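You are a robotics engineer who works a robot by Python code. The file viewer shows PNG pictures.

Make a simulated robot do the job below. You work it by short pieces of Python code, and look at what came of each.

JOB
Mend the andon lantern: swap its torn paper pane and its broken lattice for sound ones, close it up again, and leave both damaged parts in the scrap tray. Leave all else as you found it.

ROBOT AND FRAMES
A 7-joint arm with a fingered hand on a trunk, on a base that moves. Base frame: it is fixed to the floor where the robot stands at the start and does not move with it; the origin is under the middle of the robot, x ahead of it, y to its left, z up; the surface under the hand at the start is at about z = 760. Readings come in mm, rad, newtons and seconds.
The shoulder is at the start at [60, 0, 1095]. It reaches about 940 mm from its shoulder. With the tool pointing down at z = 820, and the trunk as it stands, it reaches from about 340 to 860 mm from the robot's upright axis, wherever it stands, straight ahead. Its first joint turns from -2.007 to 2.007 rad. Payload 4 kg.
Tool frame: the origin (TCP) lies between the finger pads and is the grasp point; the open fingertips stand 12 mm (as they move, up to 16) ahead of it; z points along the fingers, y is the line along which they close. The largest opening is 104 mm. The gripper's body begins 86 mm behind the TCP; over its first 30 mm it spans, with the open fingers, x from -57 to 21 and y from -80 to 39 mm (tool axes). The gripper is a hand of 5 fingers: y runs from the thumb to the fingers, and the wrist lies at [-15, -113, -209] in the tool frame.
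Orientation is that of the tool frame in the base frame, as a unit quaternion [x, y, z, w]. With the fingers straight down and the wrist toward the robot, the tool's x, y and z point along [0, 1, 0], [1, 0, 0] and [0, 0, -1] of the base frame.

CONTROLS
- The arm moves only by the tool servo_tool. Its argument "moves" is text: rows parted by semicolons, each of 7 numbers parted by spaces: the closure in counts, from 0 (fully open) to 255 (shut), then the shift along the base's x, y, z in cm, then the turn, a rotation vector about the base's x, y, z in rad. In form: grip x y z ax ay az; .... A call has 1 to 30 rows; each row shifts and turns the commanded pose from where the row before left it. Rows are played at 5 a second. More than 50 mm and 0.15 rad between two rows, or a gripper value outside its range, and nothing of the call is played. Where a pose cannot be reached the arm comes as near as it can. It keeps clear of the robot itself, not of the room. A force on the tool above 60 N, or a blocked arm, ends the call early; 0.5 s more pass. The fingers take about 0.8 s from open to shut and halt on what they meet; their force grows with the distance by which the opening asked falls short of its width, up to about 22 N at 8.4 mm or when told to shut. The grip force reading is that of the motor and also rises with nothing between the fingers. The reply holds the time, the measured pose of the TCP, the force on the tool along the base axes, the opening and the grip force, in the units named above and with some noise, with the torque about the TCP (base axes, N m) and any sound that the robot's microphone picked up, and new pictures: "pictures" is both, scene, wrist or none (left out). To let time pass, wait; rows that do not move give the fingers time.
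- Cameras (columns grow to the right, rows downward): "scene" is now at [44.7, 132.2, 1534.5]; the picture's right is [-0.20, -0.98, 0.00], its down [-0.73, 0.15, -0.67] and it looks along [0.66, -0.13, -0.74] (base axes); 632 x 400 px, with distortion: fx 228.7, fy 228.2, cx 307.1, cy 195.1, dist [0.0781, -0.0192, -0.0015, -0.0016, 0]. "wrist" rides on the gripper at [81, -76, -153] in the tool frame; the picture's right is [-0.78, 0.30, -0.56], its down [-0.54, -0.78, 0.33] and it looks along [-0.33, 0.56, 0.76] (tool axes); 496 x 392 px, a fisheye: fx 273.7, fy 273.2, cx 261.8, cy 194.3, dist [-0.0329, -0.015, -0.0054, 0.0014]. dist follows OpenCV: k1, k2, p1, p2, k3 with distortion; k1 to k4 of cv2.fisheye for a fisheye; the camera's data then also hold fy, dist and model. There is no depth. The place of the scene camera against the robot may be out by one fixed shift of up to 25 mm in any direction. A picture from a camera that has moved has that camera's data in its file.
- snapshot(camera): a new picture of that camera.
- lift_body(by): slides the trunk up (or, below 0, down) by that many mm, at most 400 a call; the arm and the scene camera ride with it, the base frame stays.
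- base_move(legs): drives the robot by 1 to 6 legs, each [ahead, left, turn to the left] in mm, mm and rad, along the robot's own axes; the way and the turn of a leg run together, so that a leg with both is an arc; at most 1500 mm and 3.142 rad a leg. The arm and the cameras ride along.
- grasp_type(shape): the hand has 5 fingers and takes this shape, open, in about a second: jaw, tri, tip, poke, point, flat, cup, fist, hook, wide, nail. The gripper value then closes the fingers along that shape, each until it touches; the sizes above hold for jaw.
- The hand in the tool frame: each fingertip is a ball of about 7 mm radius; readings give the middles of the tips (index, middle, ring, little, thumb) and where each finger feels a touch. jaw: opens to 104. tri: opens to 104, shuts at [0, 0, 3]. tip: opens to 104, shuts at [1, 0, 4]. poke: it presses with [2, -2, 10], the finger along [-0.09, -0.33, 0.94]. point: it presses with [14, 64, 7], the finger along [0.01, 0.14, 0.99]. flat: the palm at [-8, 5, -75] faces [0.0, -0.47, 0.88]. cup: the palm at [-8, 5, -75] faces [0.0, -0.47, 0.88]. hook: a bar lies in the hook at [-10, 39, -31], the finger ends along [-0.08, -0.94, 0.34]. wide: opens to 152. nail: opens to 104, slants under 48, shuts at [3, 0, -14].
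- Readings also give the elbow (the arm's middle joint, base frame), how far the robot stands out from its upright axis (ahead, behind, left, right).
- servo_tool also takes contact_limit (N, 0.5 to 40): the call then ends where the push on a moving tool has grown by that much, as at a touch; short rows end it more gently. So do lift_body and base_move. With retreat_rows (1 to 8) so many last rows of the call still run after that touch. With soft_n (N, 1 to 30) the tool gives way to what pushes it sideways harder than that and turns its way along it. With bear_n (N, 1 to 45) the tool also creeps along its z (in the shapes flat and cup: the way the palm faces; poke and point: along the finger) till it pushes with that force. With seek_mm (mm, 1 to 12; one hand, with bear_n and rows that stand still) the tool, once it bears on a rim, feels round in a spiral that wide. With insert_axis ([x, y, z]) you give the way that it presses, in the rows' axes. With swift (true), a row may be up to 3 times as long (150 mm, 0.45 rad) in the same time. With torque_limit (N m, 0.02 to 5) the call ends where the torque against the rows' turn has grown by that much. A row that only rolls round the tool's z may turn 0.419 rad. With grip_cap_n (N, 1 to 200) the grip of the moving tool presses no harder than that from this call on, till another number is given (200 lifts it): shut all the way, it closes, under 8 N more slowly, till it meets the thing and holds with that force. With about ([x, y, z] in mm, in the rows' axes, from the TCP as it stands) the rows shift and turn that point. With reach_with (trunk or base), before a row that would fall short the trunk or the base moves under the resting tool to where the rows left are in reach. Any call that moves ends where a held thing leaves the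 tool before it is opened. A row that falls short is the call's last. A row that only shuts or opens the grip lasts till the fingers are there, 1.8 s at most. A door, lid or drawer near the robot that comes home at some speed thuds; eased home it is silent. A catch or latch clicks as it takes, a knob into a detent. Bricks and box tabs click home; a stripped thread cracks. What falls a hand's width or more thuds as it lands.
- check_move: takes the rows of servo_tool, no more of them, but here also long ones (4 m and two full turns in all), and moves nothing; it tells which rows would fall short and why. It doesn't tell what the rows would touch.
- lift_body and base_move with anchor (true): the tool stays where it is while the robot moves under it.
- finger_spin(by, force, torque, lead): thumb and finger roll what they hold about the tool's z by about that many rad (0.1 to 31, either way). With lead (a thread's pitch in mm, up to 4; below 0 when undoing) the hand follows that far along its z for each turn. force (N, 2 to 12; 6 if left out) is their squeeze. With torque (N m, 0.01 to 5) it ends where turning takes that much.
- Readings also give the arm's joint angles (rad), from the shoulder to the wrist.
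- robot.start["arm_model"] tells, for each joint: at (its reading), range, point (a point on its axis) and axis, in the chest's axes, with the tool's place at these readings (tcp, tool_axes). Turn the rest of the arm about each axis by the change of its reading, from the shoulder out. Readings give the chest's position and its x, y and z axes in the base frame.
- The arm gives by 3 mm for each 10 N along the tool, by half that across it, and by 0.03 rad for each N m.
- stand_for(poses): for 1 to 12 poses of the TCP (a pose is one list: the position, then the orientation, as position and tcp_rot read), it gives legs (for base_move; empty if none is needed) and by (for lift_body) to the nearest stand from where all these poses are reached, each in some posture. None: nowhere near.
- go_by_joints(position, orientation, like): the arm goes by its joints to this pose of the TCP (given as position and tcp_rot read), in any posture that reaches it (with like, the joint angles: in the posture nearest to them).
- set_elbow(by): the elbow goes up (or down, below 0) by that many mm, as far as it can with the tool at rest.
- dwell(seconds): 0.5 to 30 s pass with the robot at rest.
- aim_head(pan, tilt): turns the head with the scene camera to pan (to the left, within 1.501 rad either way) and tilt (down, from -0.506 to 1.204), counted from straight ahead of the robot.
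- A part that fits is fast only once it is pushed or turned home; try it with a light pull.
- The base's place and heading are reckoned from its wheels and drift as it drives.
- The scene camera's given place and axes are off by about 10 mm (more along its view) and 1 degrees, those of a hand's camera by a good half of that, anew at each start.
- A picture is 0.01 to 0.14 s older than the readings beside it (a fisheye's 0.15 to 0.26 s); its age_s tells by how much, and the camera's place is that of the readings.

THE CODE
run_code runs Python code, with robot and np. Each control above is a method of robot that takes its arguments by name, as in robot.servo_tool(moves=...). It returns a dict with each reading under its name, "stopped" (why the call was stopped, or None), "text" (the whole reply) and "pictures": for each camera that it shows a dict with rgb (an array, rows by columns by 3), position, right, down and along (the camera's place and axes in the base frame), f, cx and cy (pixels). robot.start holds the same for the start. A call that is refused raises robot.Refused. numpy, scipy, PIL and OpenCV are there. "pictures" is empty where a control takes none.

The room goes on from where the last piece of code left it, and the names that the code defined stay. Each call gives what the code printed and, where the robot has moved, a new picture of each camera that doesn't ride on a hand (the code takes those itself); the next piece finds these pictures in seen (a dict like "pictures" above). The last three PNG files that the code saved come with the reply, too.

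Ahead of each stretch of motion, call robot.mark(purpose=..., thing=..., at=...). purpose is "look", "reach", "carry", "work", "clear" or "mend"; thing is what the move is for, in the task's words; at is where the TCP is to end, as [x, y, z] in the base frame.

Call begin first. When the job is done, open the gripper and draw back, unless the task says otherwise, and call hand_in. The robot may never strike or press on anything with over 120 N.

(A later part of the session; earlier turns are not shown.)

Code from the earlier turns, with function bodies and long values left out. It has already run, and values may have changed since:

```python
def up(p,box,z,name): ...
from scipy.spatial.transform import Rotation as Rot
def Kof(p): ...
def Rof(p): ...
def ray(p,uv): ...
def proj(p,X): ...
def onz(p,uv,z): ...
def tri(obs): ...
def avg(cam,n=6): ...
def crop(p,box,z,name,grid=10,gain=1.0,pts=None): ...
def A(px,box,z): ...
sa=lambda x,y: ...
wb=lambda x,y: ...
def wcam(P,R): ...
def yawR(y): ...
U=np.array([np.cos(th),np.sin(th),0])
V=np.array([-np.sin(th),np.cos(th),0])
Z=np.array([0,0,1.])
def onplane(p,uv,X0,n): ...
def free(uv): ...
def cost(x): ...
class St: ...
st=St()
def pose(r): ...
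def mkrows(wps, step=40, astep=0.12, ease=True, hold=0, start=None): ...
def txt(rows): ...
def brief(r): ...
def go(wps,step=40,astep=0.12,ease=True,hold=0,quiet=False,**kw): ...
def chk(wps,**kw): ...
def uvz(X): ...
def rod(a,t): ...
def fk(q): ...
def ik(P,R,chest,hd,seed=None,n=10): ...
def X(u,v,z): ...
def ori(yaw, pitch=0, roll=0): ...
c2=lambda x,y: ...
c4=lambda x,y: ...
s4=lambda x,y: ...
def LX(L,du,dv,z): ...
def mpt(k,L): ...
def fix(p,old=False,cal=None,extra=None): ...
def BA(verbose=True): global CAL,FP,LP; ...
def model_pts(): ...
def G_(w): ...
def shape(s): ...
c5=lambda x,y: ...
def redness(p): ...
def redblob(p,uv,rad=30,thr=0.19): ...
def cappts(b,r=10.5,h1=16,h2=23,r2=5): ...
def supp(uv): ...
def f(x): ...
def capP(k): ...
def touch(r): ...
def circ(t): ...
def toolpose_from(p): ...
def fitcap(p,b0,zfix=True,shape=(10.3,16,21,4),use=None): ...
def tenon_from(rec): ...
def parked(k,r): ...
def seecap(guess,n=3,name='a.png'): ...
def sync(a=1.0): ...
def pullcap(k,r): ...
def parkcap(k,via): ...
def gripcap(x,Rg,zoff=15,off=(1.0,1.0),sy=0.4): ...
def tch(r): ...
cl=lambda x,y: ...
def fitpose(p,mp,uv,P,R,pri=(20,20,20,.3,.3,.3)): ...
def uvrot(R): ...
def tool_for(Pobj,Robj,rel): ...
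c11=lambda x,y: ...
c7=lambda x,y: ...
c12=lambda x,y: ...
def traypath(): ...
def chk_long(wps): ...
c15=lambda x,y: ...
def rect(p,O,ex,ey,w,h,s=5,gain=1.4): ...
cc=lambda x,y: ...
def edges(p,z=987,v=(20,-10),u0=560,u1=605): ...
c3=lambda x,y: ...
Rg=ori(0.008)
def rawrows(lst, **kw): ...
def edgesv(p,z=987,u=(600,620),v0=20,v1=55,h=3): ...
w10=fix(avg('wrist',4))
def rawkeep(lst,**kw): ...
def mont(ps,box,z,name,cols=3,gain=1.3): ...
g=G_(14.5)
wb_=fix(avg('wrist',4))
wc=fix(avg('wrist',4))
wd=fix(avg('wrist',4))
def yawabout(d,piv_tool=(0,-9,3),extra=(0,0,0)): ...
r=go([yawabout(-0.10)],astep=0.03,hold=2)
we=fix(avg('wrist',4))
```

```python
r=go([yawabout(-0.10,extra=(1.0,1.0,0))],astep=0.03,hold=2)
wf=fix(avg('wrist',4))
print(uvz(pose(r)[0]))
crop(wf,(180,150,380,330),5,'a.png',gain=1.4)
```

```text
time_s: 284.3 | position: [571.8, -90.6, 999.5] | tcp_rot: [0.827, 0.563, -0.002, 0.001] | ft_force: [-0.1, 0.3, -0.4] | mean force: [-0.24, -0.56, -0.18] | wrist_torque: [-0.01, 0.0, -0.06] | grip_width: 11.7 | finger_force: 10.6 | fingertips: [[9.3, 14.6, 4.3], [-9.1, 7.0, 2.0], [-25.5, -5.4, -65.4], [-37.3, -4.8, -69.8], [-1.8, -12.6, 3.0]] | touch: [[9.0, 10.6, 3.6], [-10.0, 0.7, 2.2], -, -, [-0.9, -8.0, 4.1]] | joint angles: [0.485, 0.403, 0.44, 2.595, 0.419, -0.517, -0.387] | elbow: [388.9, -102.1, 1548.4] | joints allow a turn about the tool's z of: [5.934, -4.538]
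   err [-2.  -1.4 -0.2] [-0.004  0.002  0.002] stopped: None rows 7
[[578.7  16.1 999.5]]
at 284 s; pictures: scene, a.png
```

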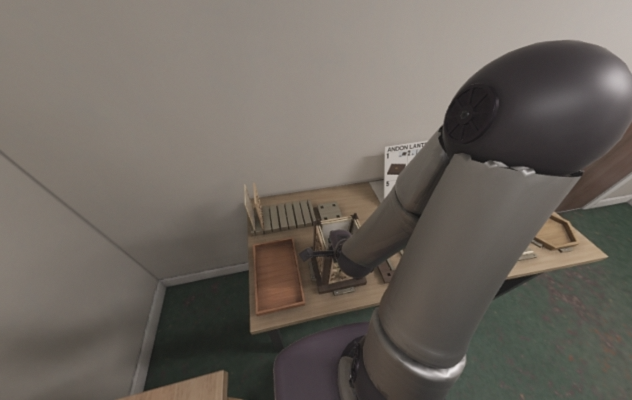

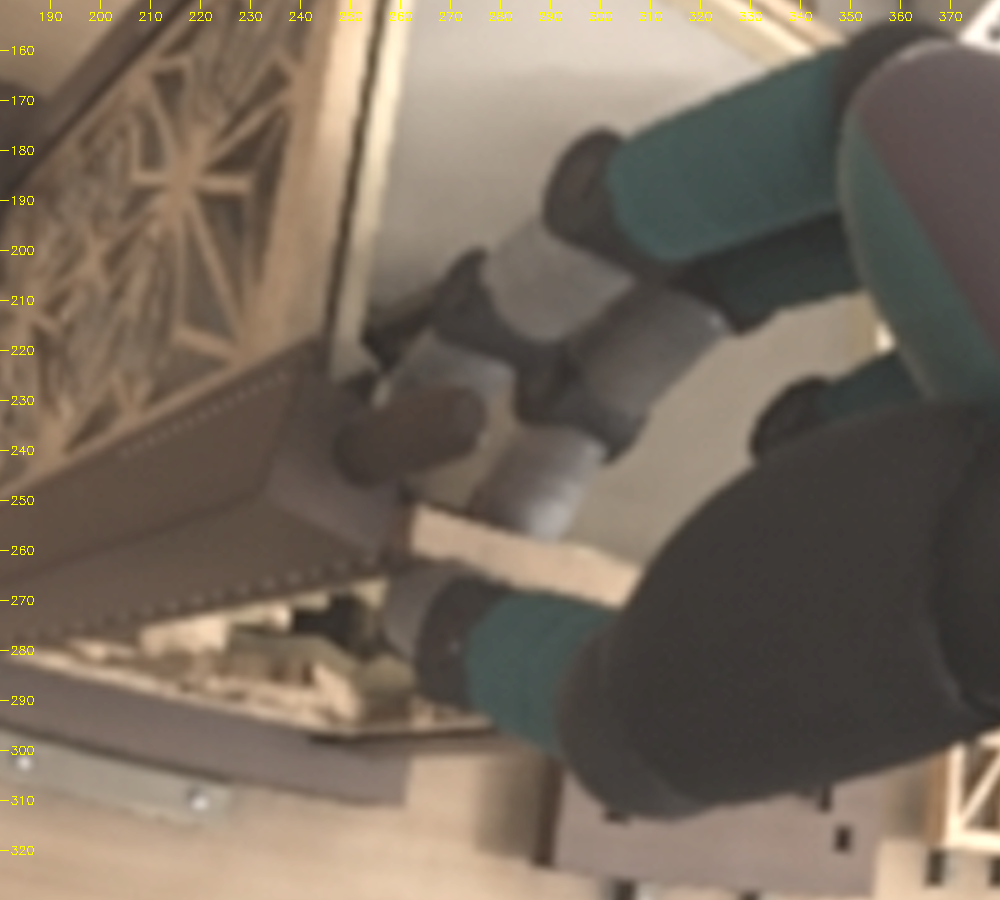

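```python
r=go([yawabout(-0.10,extra=(1.5,0.5,0))],astep=0.03,hold=2)
wg=fix(avg('wrist',4))
print(uvz(pose(r)[0]))
crop(wg,(180,150,400,330),4.5,'a.png',gain=1.4)
```

```text
time_s: 285.9 | position: [575.0, -90.2, 999.0] | tcp_rot: [0.853, 0.522, -0.001, 0.003] | ft_force: [-0.5, -0.5, -0.2] | mean force: [-0.54, -0.47, -0.05] | wrist_torque: [-0.01, 0.0, 0.07] | grip_width: 9.1 | finger_force: 10.0 | fingertips: [[7.7, 6.3, 1.6], [-8.8, 7.5, 2.4], [-25.5, -5.4, -65.4], [-37.3, -4.8, -69.8], [-0.2, -9.7, 2.4]] | touch: [-, [-10.5, 5.4, 3.1], -, -, [1.3, -5.0, 2.0]] | joint angles: [0.4, 0.405, 0.414, 2.587, 0.588, -0.55, -0.4] | elbow: [393.0, -90.0, 1550.3] | joints allow a turn about the tool's z of: [5.76, -4.538]
   err [-0.  -0.4 -0.7] [-0.006 -0.001  0.005] stopped: None rows 7
[[581.8  17.1 999. ]]
at 286 s; pictures: scene, a.png
```

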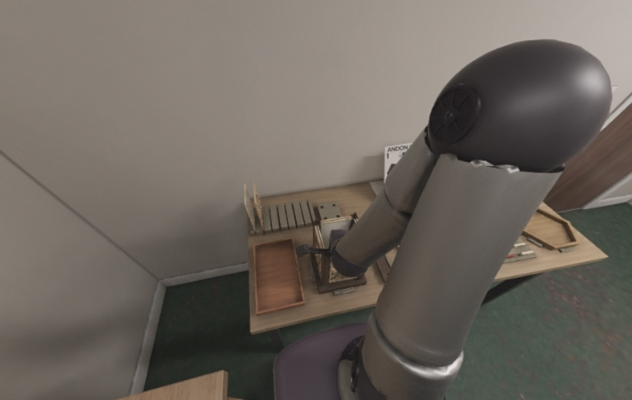

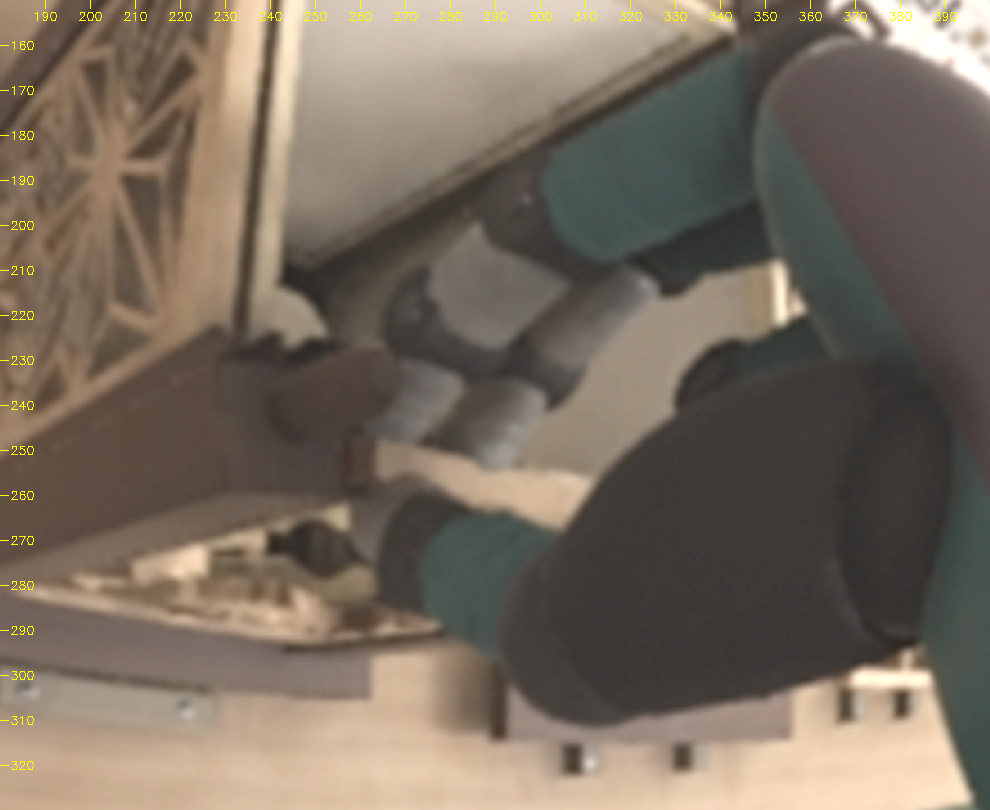

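```python
robot.mark(purpose='work',thing='broken lattice',at=[float(x) for x in X(575.5,18,1030)])
wp=yawabout(0.30,piv_tool=(-2,-1,3),extra=(-4.5,0.5,8))
r=go([wp],astep=0.06,hold=2)
wh=fix(avg('wrist',4))
print(uvz(pose(r)[0]))
crop(wh,(130,120,400,340),3.6,'a.png',gain=1.4)
```

```text
time_s: 287.7 | position: [570.4, -88.4, 1007.7] | tcp_rot: [0.767, 0.642, 0.001, -0.001] | ft_force: [-0.1, -0.1, -0.7] | mean force: [-0.23, 0.19, -0.12] | wrist_torque: [0.07, -0.01, -0.01] | grip_width: 7.6 | finger_force: 9.7 | fingertips: [[7.7, 7.2, 2.8], [-9.1, 5.2, 0.3], [-25.5, -5.4, -65.4], [-37.3, -4.8, -69.8], [1.0, -9.5, 1.8]] | touch: [[8.5, 2.4, 1.0], [-8.7, 1.4, 2.0], -, -, [1.4, -4.0, 2.0]] | joint angles: [0.689, 0.372, 0.525, 2.594, 0.058, -0.408, -0.326] | elbow: [359.8, -111.6, 1555.6] | joints allow a turn about the tool's z of: [6.109, -4.189]
   err [ 0.2 -0.4  0. ] [ 0.003 -0.     0.   ] stopped: None rows 8
[[ 576.9   18.  1007.7]]
at 288 s; pictures: scene, a.png
```

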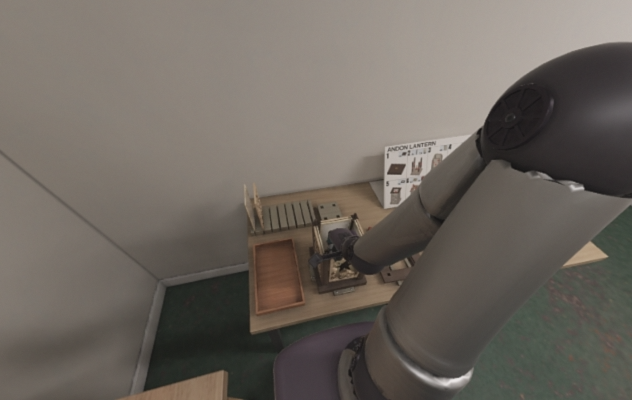

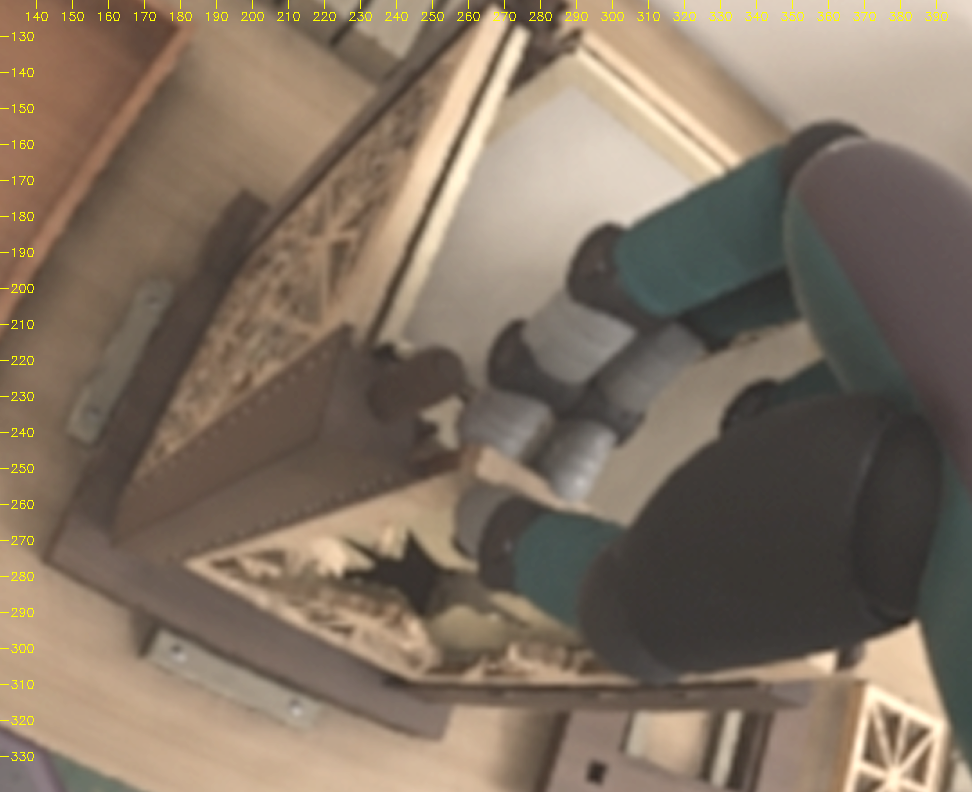

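```python
wh=fix(avg('wrist',8))
crop(wh,(205,195,295,275),11,'a.png',gain=1.9)
print(edgesv(wh,u=(600,615)),edgesv(wh,u=(670,690)))
sh=fix(avg('scene',8)); crop(sh,(295,205,385,300),10,'b.png',gain=1.5)
```

```text
[(22.9, 14), (44.3, 13), (48.5, -37), (50.9, 34)] [(34.6, -3), (38.8, -9), (44.0, 43), (48.6, -55), (50.9, 52)]
at 288 s; pictures: a.png, b.png
```

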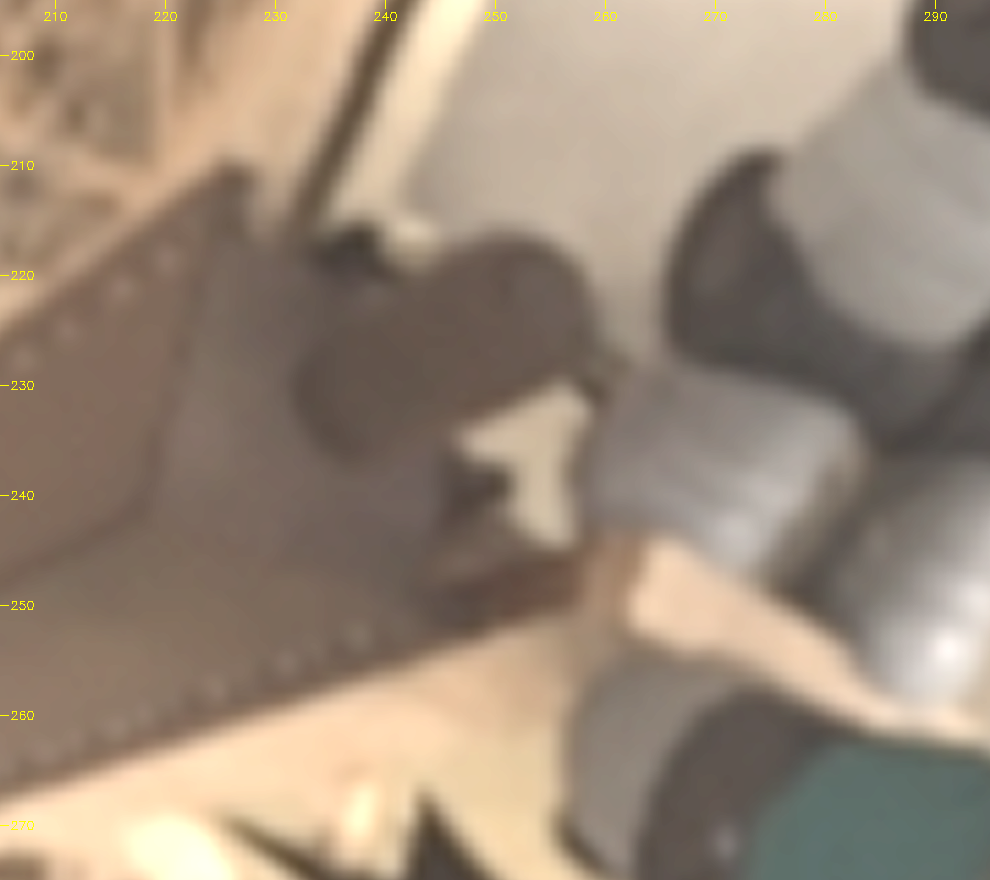

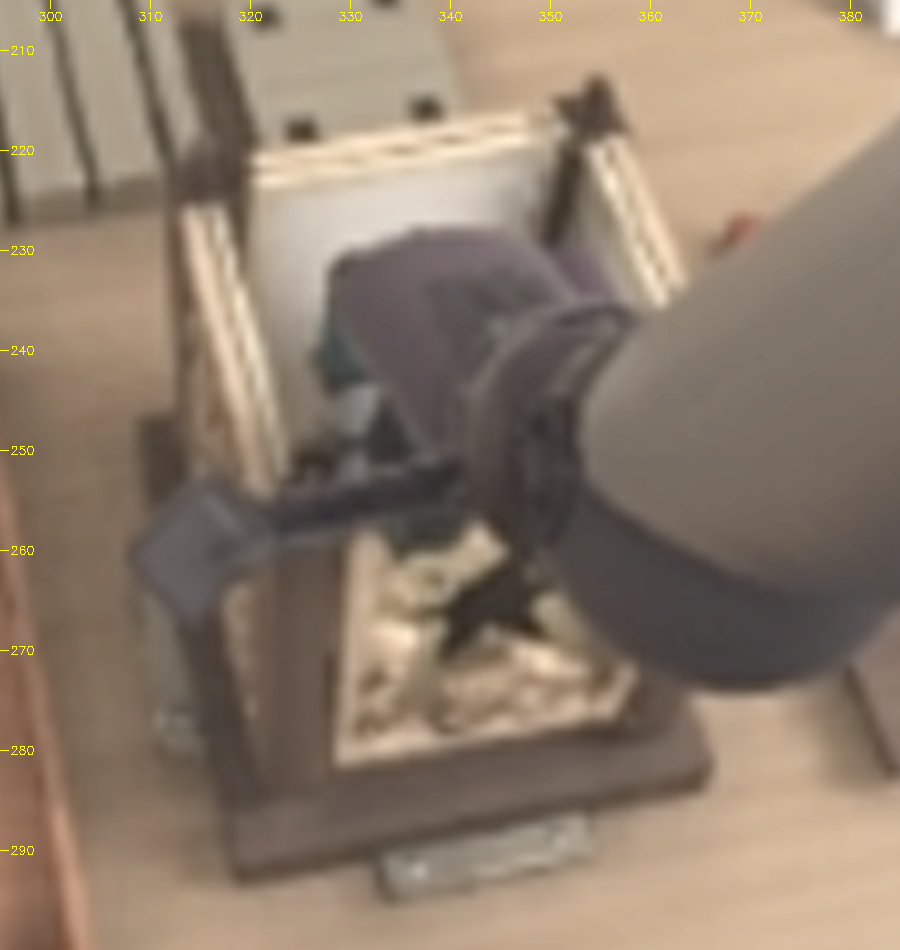

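```python
for nm,px in dict(ob=(226,210),of=(218.3,242),inf=(243.5,252.5),ribtip=(251,238.5),papgroove=(246.5,234.5),paper_end_out=(252,243),paper_end_in=(255.5,230.5),tenonbase=(239,229.5),sidepapgroove=(236.5,218)).items():
    print(nm,[uvz(onz(wh,px,z)).round(1) for z in (987,993)])
for nm,px in dict(latTLo=(262.5,252.5),latTLi=(263.5,244.5)).items():
    print(nm,[uvz(onz(wh,px,z)).round(1) for z in (1006,1010)])
print(uvz(wh['position']))
# lattice bottom corners
for nm,px in dict(BL=(181.5,277),BR=(247,308)).items():
    print(nm,uvz(onplane(wh,px,X(572,0,0),U)).round(1))
import inspect
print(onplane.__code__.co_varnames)
crop(wh,(130,230,400,340),4,'a.png',gain=1.6)
```

```text
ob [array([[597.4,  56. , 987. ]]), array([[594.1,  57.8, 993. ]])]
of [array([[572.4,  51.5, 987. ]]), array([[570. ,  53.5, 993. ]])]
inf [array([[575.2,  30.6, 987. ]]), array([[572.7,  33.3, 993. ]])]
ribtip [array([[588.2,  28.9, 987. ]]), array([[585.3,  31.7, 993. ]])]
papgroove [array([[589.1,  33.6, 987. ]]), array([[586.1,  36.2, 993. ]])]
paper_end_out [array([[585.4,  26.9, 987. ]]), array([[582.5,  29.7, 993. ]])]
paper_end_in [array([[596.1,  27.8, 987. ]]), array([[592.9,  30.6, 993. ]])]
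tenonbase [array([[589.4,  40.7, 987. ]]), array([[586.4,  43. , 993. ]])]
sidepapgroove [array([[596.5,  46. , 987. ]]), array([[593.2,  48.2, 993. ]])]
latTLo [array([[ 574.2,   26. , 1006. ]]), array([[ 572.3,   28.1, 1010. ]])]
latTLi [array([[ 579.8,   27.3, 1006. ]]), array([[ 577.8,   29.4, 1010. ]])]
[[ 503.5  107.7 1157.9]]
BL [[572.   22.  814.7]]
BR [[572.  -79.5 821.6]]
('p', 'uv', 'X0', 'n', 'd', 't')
at 288 s; pictures: a.png
```

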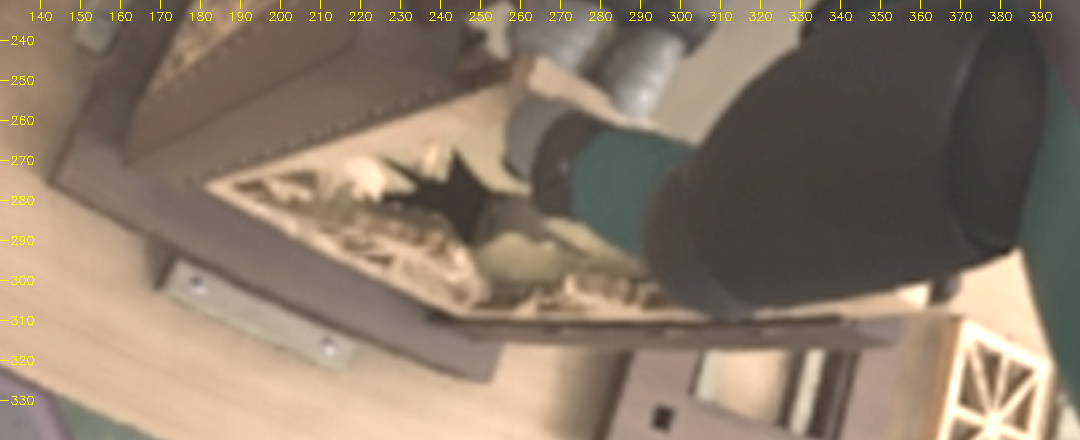

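```python
def postpts(c,z): return np.array([X(c[0]+a,c[1]+b,z) for a in(-11.7,11.7) for b in(-11.7,11.7)])
PC=dict(FL=(579.6,37.2),BL=(712,37.8),FR=(579.6,-96.5),BR=(712.5,-95.5))
allp=np.vstack([postpts(c,z) for c in PC.values() for z in (786,987)])
crop(wh,(130,100,400,340),4,'a.png',gain=1.6,pts=allp)
crop(w10,(130,100,400,340),4,'b.png',gain=1.6,pts=allp)
crop(sh,(295,205,385,300),10,'c.png',gain=1.5,pts=allp)
```

```text
at 288 s; pictures: a.png, b.png, c.png
```

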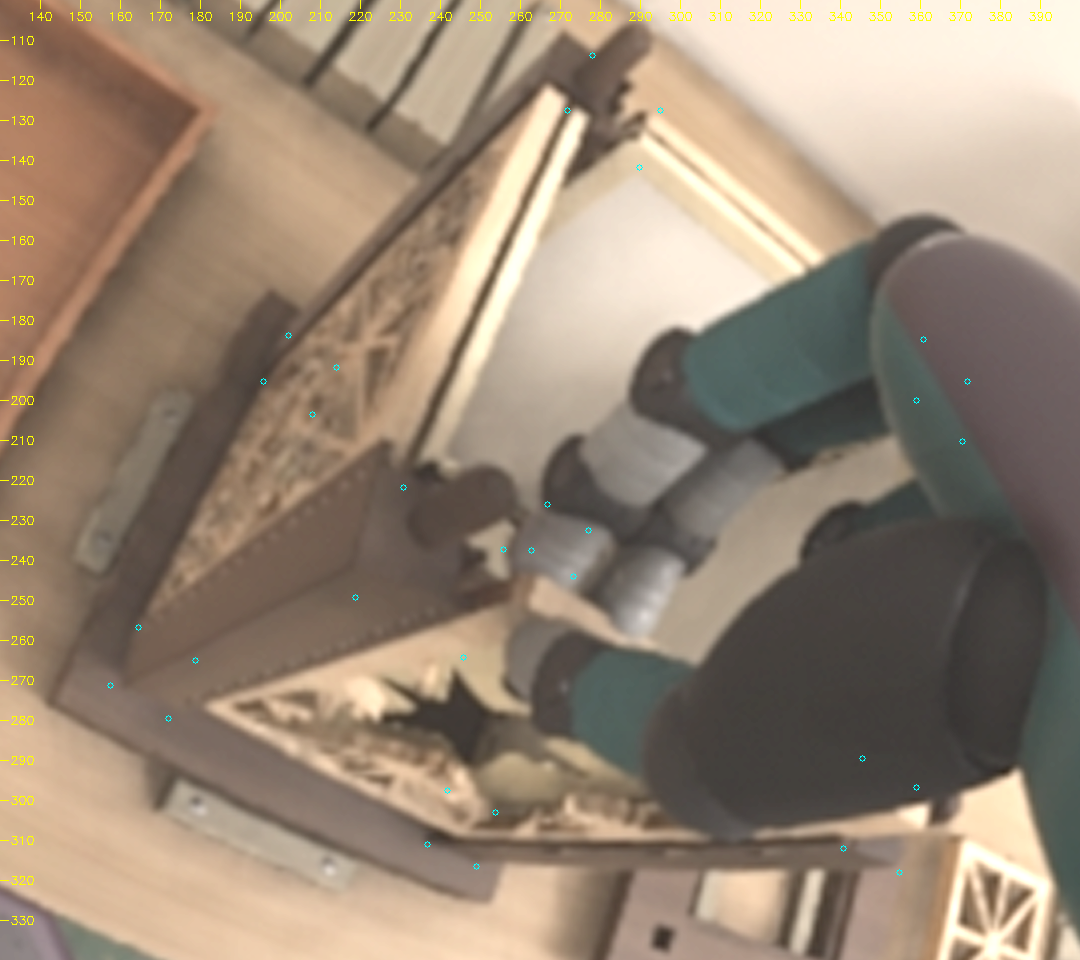

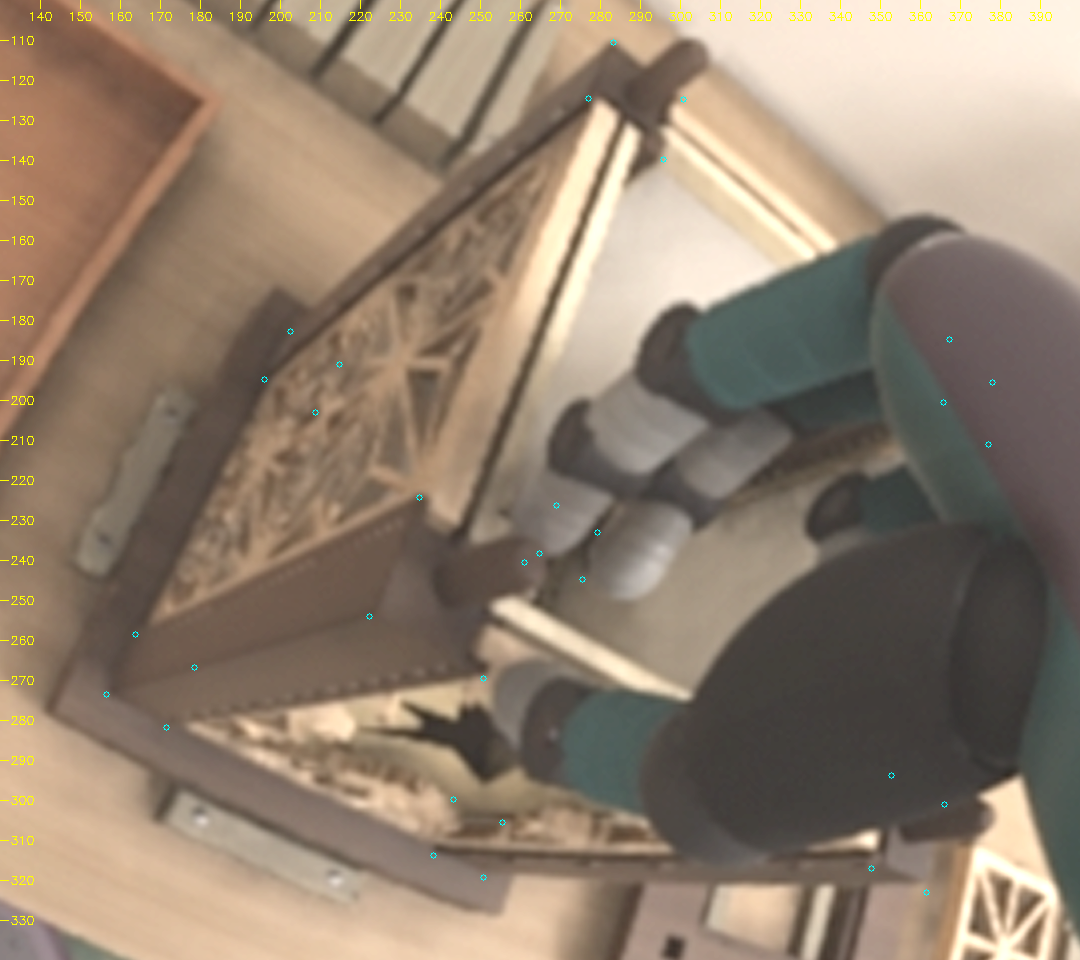

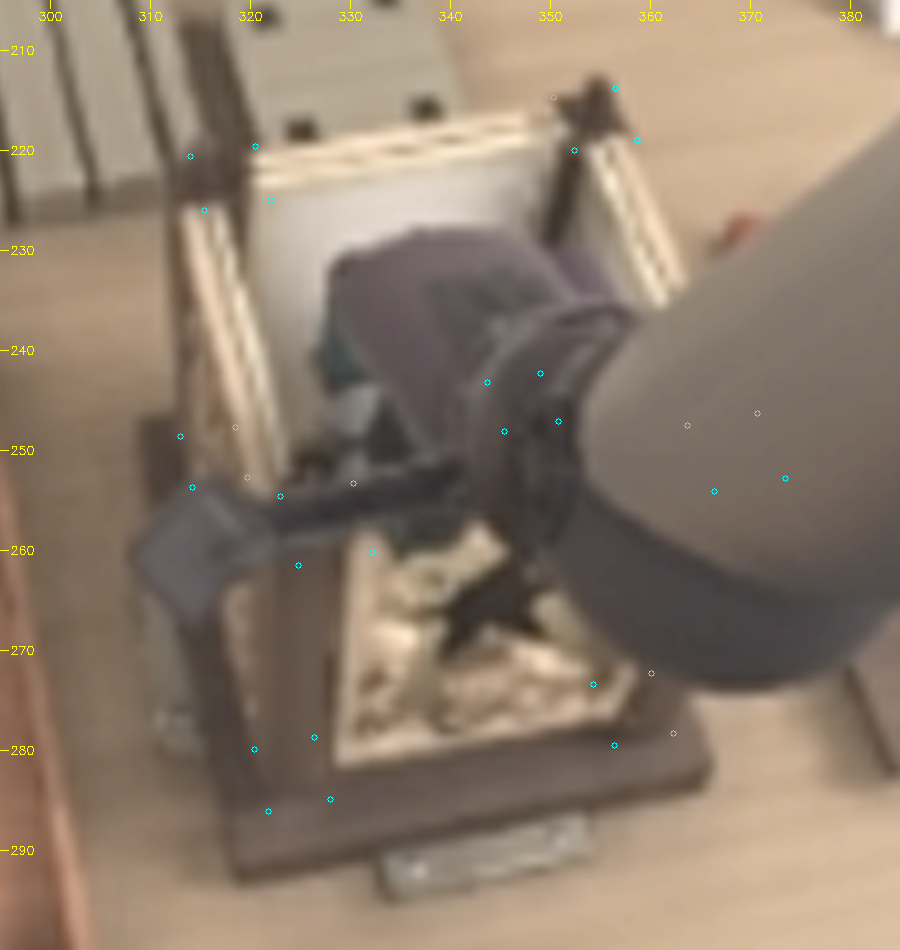

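```python
r=rawkeep([(255,1.0,0,1.5)]*4+[(255,0,0,0)]*4)
wi=fix(avg('wrist',6))
print(edgesv(wi,u=(600,615)),edgesv(wi,u=(670,690)))
crop(wi,(130,100,400,340),4,'a.png',gain=1.6,pts=allp)
crop(wi,(205,195,295,275),11,'b.png',gain=1.9)
```

```text
t 289.4 uvz [[ 579.5   20.1 1013.5]] F [[-0.1  0.4  0.6]] mean [[-0.1 -0.4 -0.2]] w 4.7 f 10.3 stop None
  tips [[7.1, 7.1, 3.0], [-9.1, 5.2, 0.3], [-25.5, -5.4, -65.4], [-37.3, -4.8, -69.8], [0.1, -8.4, 2.9]] touch [[7.8, 0.6, 2.6], [-8.9, 0.7, 1.3], None, None, [-0.3, -4.8, 3.0]]
[(20.1, 8), (44.5, 23), (48.9, -37), (51.4, 35)] [(38.5, -10), (41.7, -9), (44.2, 45), (48.9, -53), (51.2, 50)]
at 289 s; pictures: scene, a.png, b.png
```

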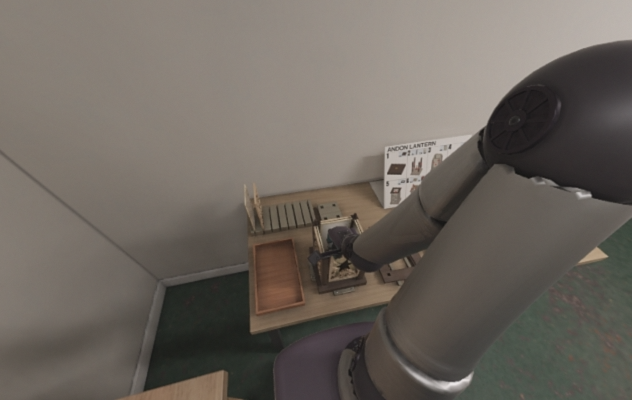

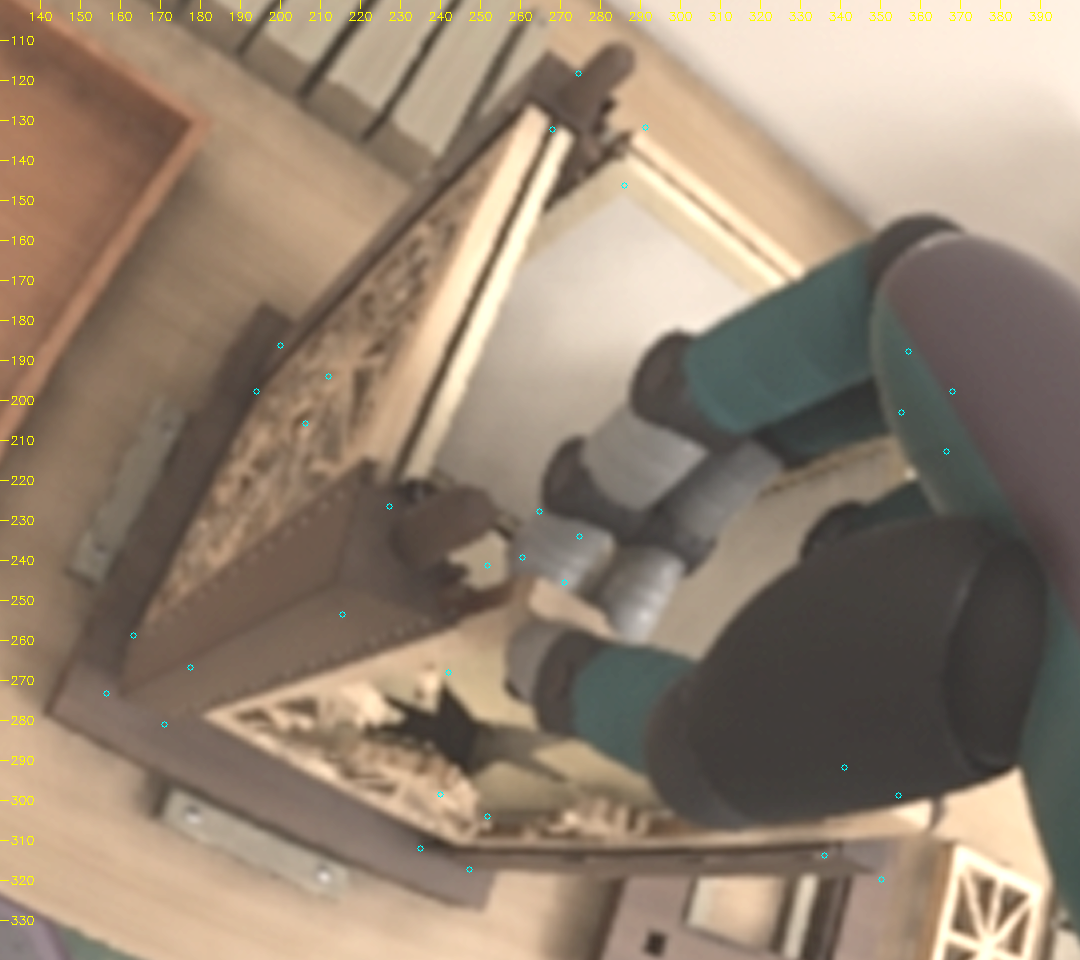

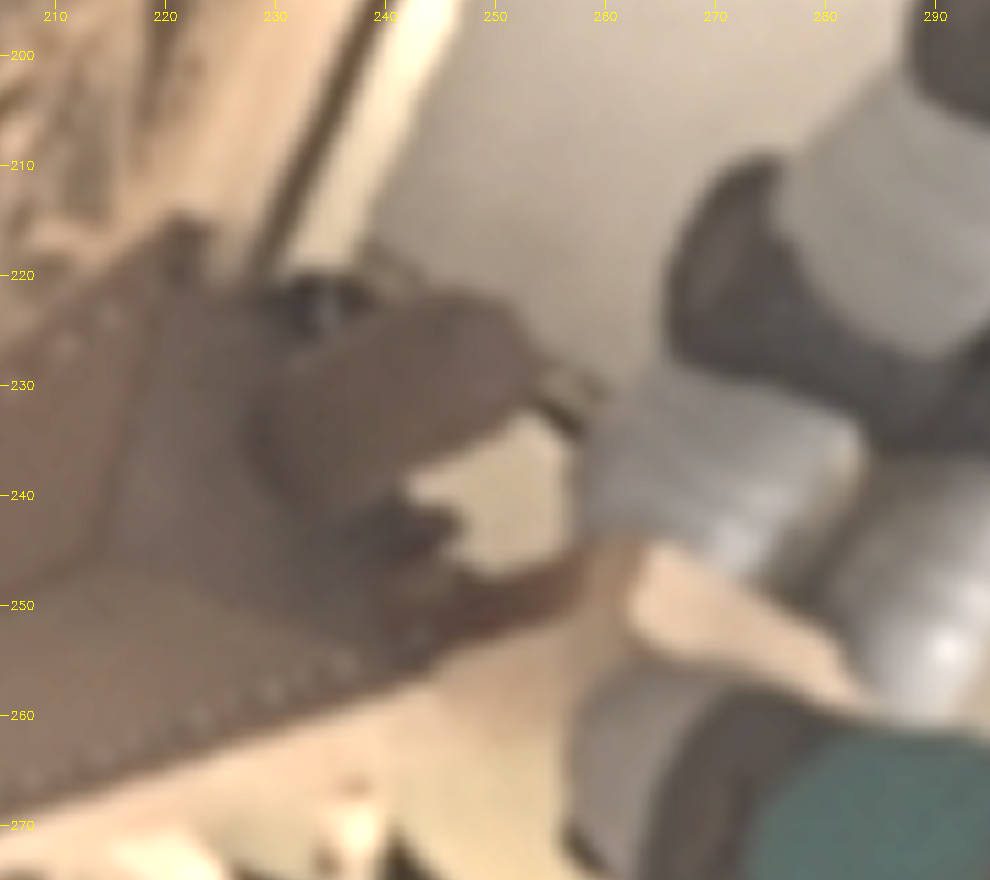

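```python
P=st.P.copy()
robot.mark(purpose='work',thing='broken lattice',at=[float(x) for x in X(578,18.3,1064)])
r=go([(X(578.3,18.3,1064),Rg,255)],step=8,hold=3,contact_limit=3.5)
print(uvz(pose(r)[0]))
wj=fix(avg('wrist',6))
print(edgesv(wj,u=(600,615)),edgesv(wj,u=(670,690)))
crop(wj,(130,100,400,340),4,'a.png',gain=1.6,pts=allp)
crop(wj,(170,200,260,280),11,'b.png',gain=1.9)
```

```text
time_s: 292.4 | position: [572.2, -87.9, 1064.6] | tcp_rot: [0.767, 0.642, 0.001, -0.001] | ft_force: [0.0, -0.4, 0.2] | mean force: [0.16, 0.07, 0.12] | wrist_torque: [-0.01, 0.04, 0.03] | grip_width: 0.4 | finger_force: 10.1 | fingertips: [[8.5, 6.4, 1.9], [-9.1, 4.4, 2.3], [-25.5, -5.4, -65.4], [-37.3, -4.8, -69.8], [-0.6, -9.3, 3.6]] | touch: [[8.1, 0.8, 2.4], [-9.3, 0.2, 2.7], -, -, [-0.1, -4.6, 3.9]] | joint angles: [1.194, 0.089, 1.037, 2.569, -0.36, -0.117, 0.18] | elbow: [282.0, -46.9, 1574.6] | joints allow a turn about the tool's z of: [0.0, 0.0]
   err [0.4 0.5 0.6] [ 0.003 -0.     0.   ] stopped: None rows 11
[[ 578.6   18.9 1064.6]]
[(31.1, -8), (33.7, 47), (38.4, -47), (40.7, 45), (47.4, -23), (52.5, -5)] [(31.5, -9), (34.4, 30), (38.7, -47), (41.2, 43), (47.8, -24), (52.1, -8)]
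at 292 s; pictures: scene, a.png, b.png
```

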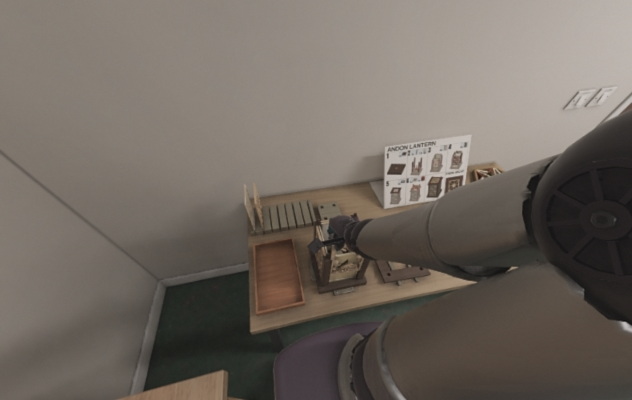

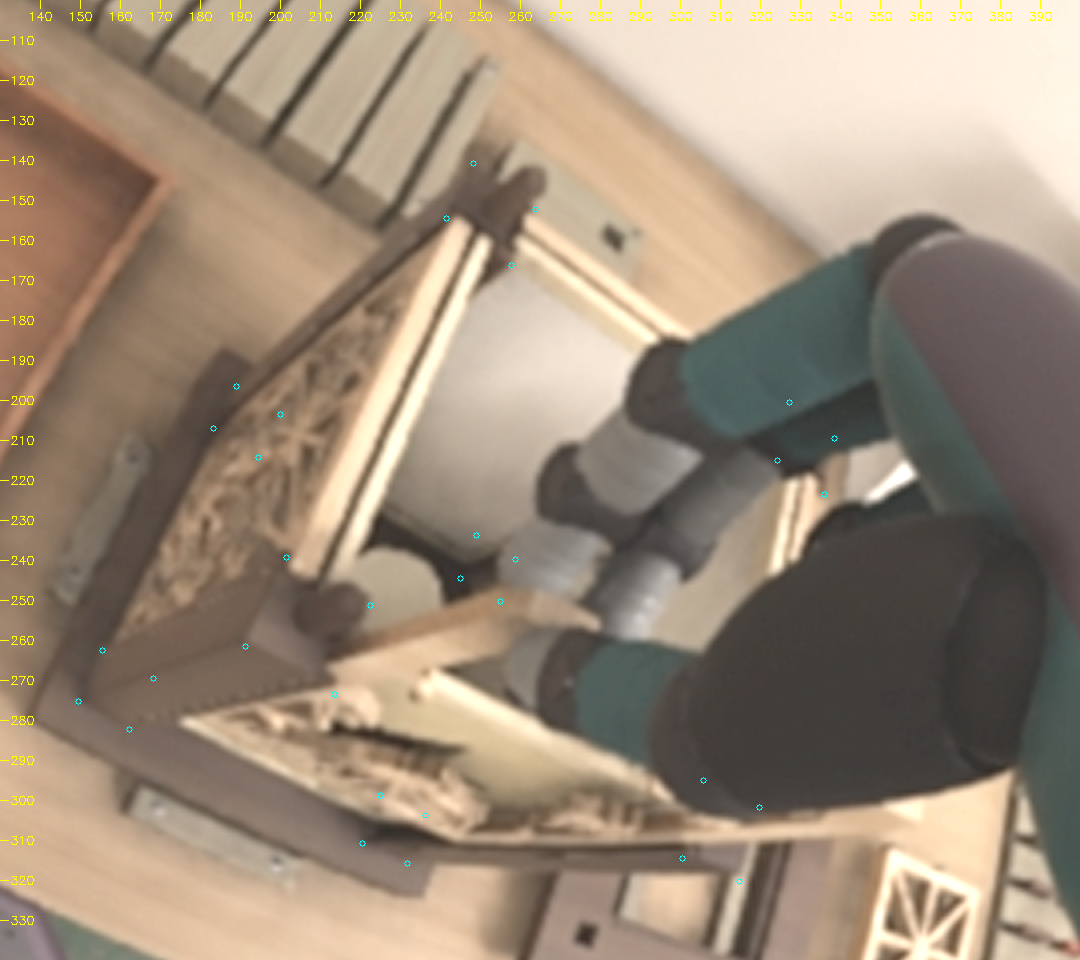

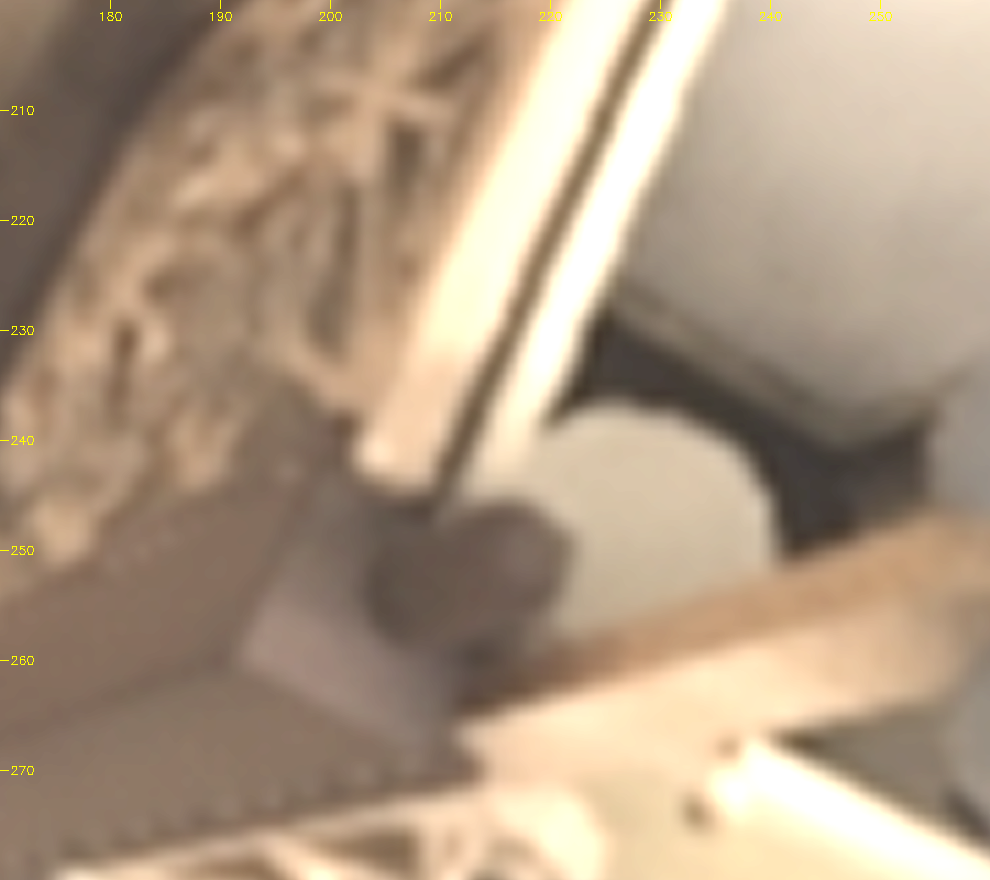

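```python
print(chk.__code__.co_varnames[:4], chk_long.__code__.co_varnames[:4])
def traypath2(vend=159):
    return [(X(590,70,1222),ori(0.8),255),(X(620,140,1200),ori(1.9),255),(X(630,vend,1090),ori(2.9,0.25),255),(X(615,vend,950),ori(np.pi,0.8),255),(X(595,vend,870),ori(np.pi,1.15),255),(X(585,vend,826),ori(np.pi,1.27),255)]
up=[(X(578,18.5,1200),Rg,255),(X(578,18.5,1216),Rg,255)]
chk(up)
chk_long(up+traypath2())
```

```text
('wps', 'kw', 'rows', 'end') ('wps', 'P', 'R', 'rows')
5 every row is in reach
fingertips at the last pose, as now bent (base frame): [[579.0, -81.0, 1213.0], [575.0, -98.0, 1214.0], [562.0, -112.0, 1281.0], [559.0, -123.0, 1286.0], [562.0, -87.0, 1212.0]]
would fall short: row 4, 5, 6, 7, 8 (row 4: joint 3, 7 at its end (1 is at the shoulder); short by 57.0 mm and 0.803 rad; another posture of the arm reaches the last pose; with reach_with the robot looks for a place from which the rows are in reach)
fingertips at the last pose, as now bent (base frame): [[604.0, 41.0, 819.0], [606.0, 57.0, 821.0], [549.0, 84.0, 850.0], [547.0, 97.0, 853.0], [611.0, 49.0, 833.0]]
at 292 s; pictures: scene
```

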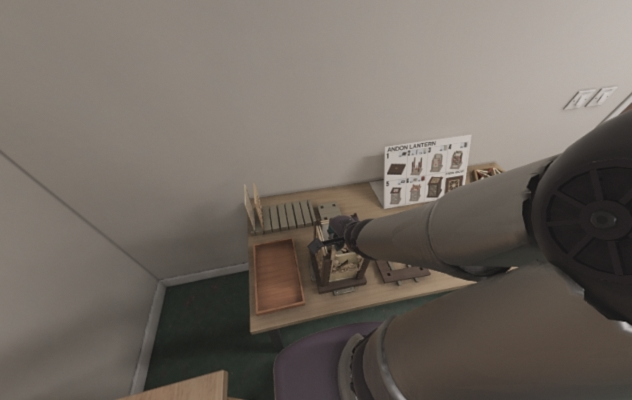

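```python
robot.mark(purpose='carry',thing='broken lattice',at=[float(x) for x in X(578.6,18.9,1220)])
r=robot.lift_body(by=156,contact_limit=4); st.last=r
print(r['stopped'],uvz(pose(r)[0]),r['ft_force'],r['finger_force'],r.get('touch'),r['joint angles'],r['trunk travel left (down, up)'])
sync(1.0)
wk=fix(avg('wrist',4))
crop(wk,(110,100,400,360),3.6,'a.png',gain=1.5,pts=allp)
chk_long(traypath2())
```

```text
None [[ 579.3   19.5 1222.3]] [0.5, 0.0, -0.4] 10.0 [[8.6, 0.6, 2.3], [-9.1, -0.4, 3.4], None, None, [-0.1, -5.4, 4.5]] [1.255, 0.084, 1.096, 2.571, -0.398, -0.113, 0.216] [-963.0, 27.0]
every row is in reach
fingertips at the last pose, as now bent (base frame): [[603.0, 40.0, 817.0], [606.0, 56.0, 820.0], [549.0, 83.0, 848.0], [546.0, 96.0, 851.0], [610.0, 47.0, 832.0]]
at 303 s; pictures: scene, a.png
```

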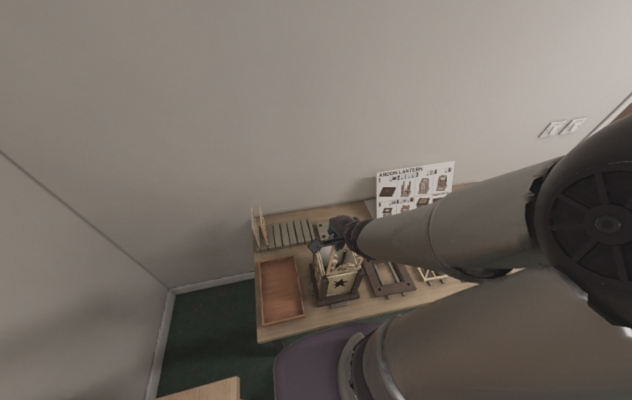

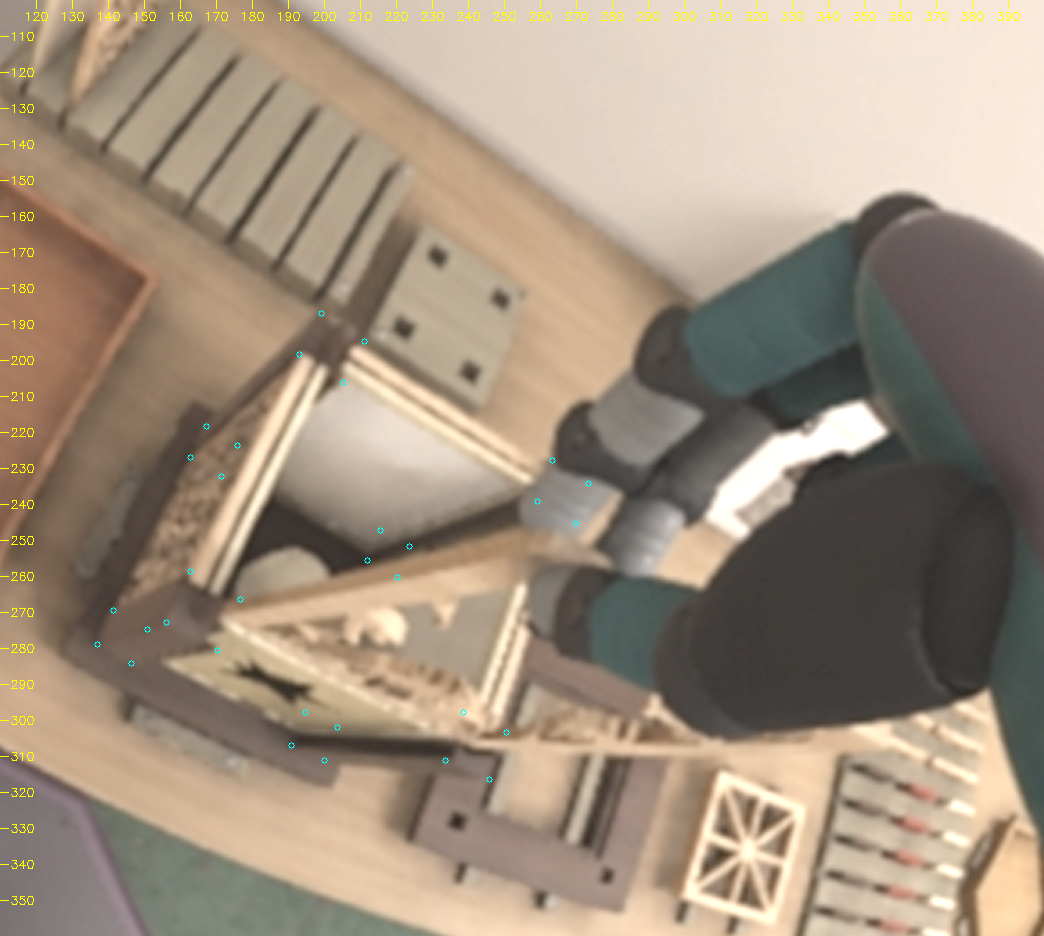

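```python
for px in [(173,272),(246,305)]: print(uvz(onplane(wk,px,X(574,0,0),U)).round(1))
# plate in tool frame
plate=np.array([[x,-2.3,z] for x in np.linspace(9,-103.5,6) for z in np.linspace(-2,198,6)])
def clearance(wps,plate,step=40,astep=0.12):
    rows,end=mkrows(wps,step,astep,True,0)
    P,R=st.P.copy(),st.R; out=[]
    for rw in rows:
        rw=np.array(rw,float).ravel(); P=P+rw[1:4]*10; R=Rot.from_rotvec(rw[4:7])*R
        q=uvz(P+R.apply(plate)); 
        d=np.linalg.norm(np.maximum(0,np.abs(q-[645.6,-30,885])-[80,80,125]),axis=1).min()
        cam=uvz(P+R.apply([81,-76,-153]))[0]; dc=np.linalg.norm(np.maximum(0,np.abs(cam-[645.6,-30,885])-[80,80,125]))
        out.append((uvz(P)[0].round(0).tolist(),round(d),round(dc),round(q[:,2].min()),round(q[:,0].max())))
    return out
rows,end=mkrows(traypath2(),40,0.12,True,0); print(rows[0],len(rows))
for o in clearance(traypath2(),plate): print(o)
```

```text
[[ 574.    35.2 1023.2]]
[[ 574.   -70.8 1042.4]]
[255, np.float64(0.11677537919509859), np.float64(0.3607151838229342), np.float64(-0.00018659147419839429), np.float64(-0.00010288286764966722), np.float64(-3.2672839527072e-05), np.float64(0.05889756331852951)] 35
([580.0, 23.0, 1222.0], 14, 375, 1024, 584)
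([581.0, 31.0, 1222.0], 14, 376, 1024, 598)
([582.0, 38.0, 1222.0], 14, 376, 1024, 611)
([584.0, 46.0, 1222.0], 14, 377, 1024, 624)
([586.0, 53.0, 1222.0], 14, 377, 1024, 637)
([587.0, 61.0, 1222.0], 14, 377, 1024, 649)
([590.0, 68.0, 1222.0], 14, 376, 1024, 660)
([592.0, 76.0, 1222.0], 14, 375, 1024, 671)
([595.0, 84.0, 1221.0], 13, 373, 1023, 681)
([598.0, 93.0, 1220.0], 12, 370, 1022, 691)
([602.0, 102.0, 1218.0], 19, 366, 1020, 700)
([606.0, 111.0, 1215.0], 38, 362, 1017, 707)
([610.0, 119.0, 1212.0], 57, 358, 1014, 713)
([613.0, 126.0, 1209.0], 74, 354, 1011, 717)
([616.0, 133.0, 1206.0], 79, 349, 1008, 719)
([619.0, 138.0, 1202.0], 83, 345, 1004, 720)
([621.0, 141.0, 1198.0], 85, 341, 1000, 720)
([622.0, 145.0, 1192.0], 85, 335, 994, 722)
([624.0, 148.0, 1183.0], 85, 327, 985, 724)
([626.0, 150.0, 1172.0], 86, 316, 975, 724)
([627.0, 152.0, 1159.0], 88, 305, 962, 723)
([628.0, 154.0, 1145.0], 90, 292, 949, 721)
([629.0, 156.0, 1129.0], 92, 277, 934, 717)
([630.0, 158.0, 1113.0], 95, 262, 919, 713)
([630.0, 159.0, 1095.0], 99, 247, 903, 707)
([630.0, 159.0, 1076.0], 99, 230, 888, 716)
([628.0, 160.0, 1050.0], 97, 207, 871, 729)
([624.0, 160.0, 1021.0], 97, 179, 852, 740)
([621.0, 159.0, 990.0], 98, 148, 834, 749)
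([617.0, 159.0, 961.0], 99, 116, 818, 756)
([612.0, 159.0, 934.0], 100, 88, 808, 765)
([605.0, 159.0, 908.0], 100, 71, 802, 772)
([598.0, 159.0, 881.0], 100, 77, 795, 776)
([590.0, 159.0, 846.0], 100, 97, 780, 776)
([585.0, 159.0, 826.0], 100, 108, 770, 775)
at 303 s; pictures: none, as the robot has not moved
```

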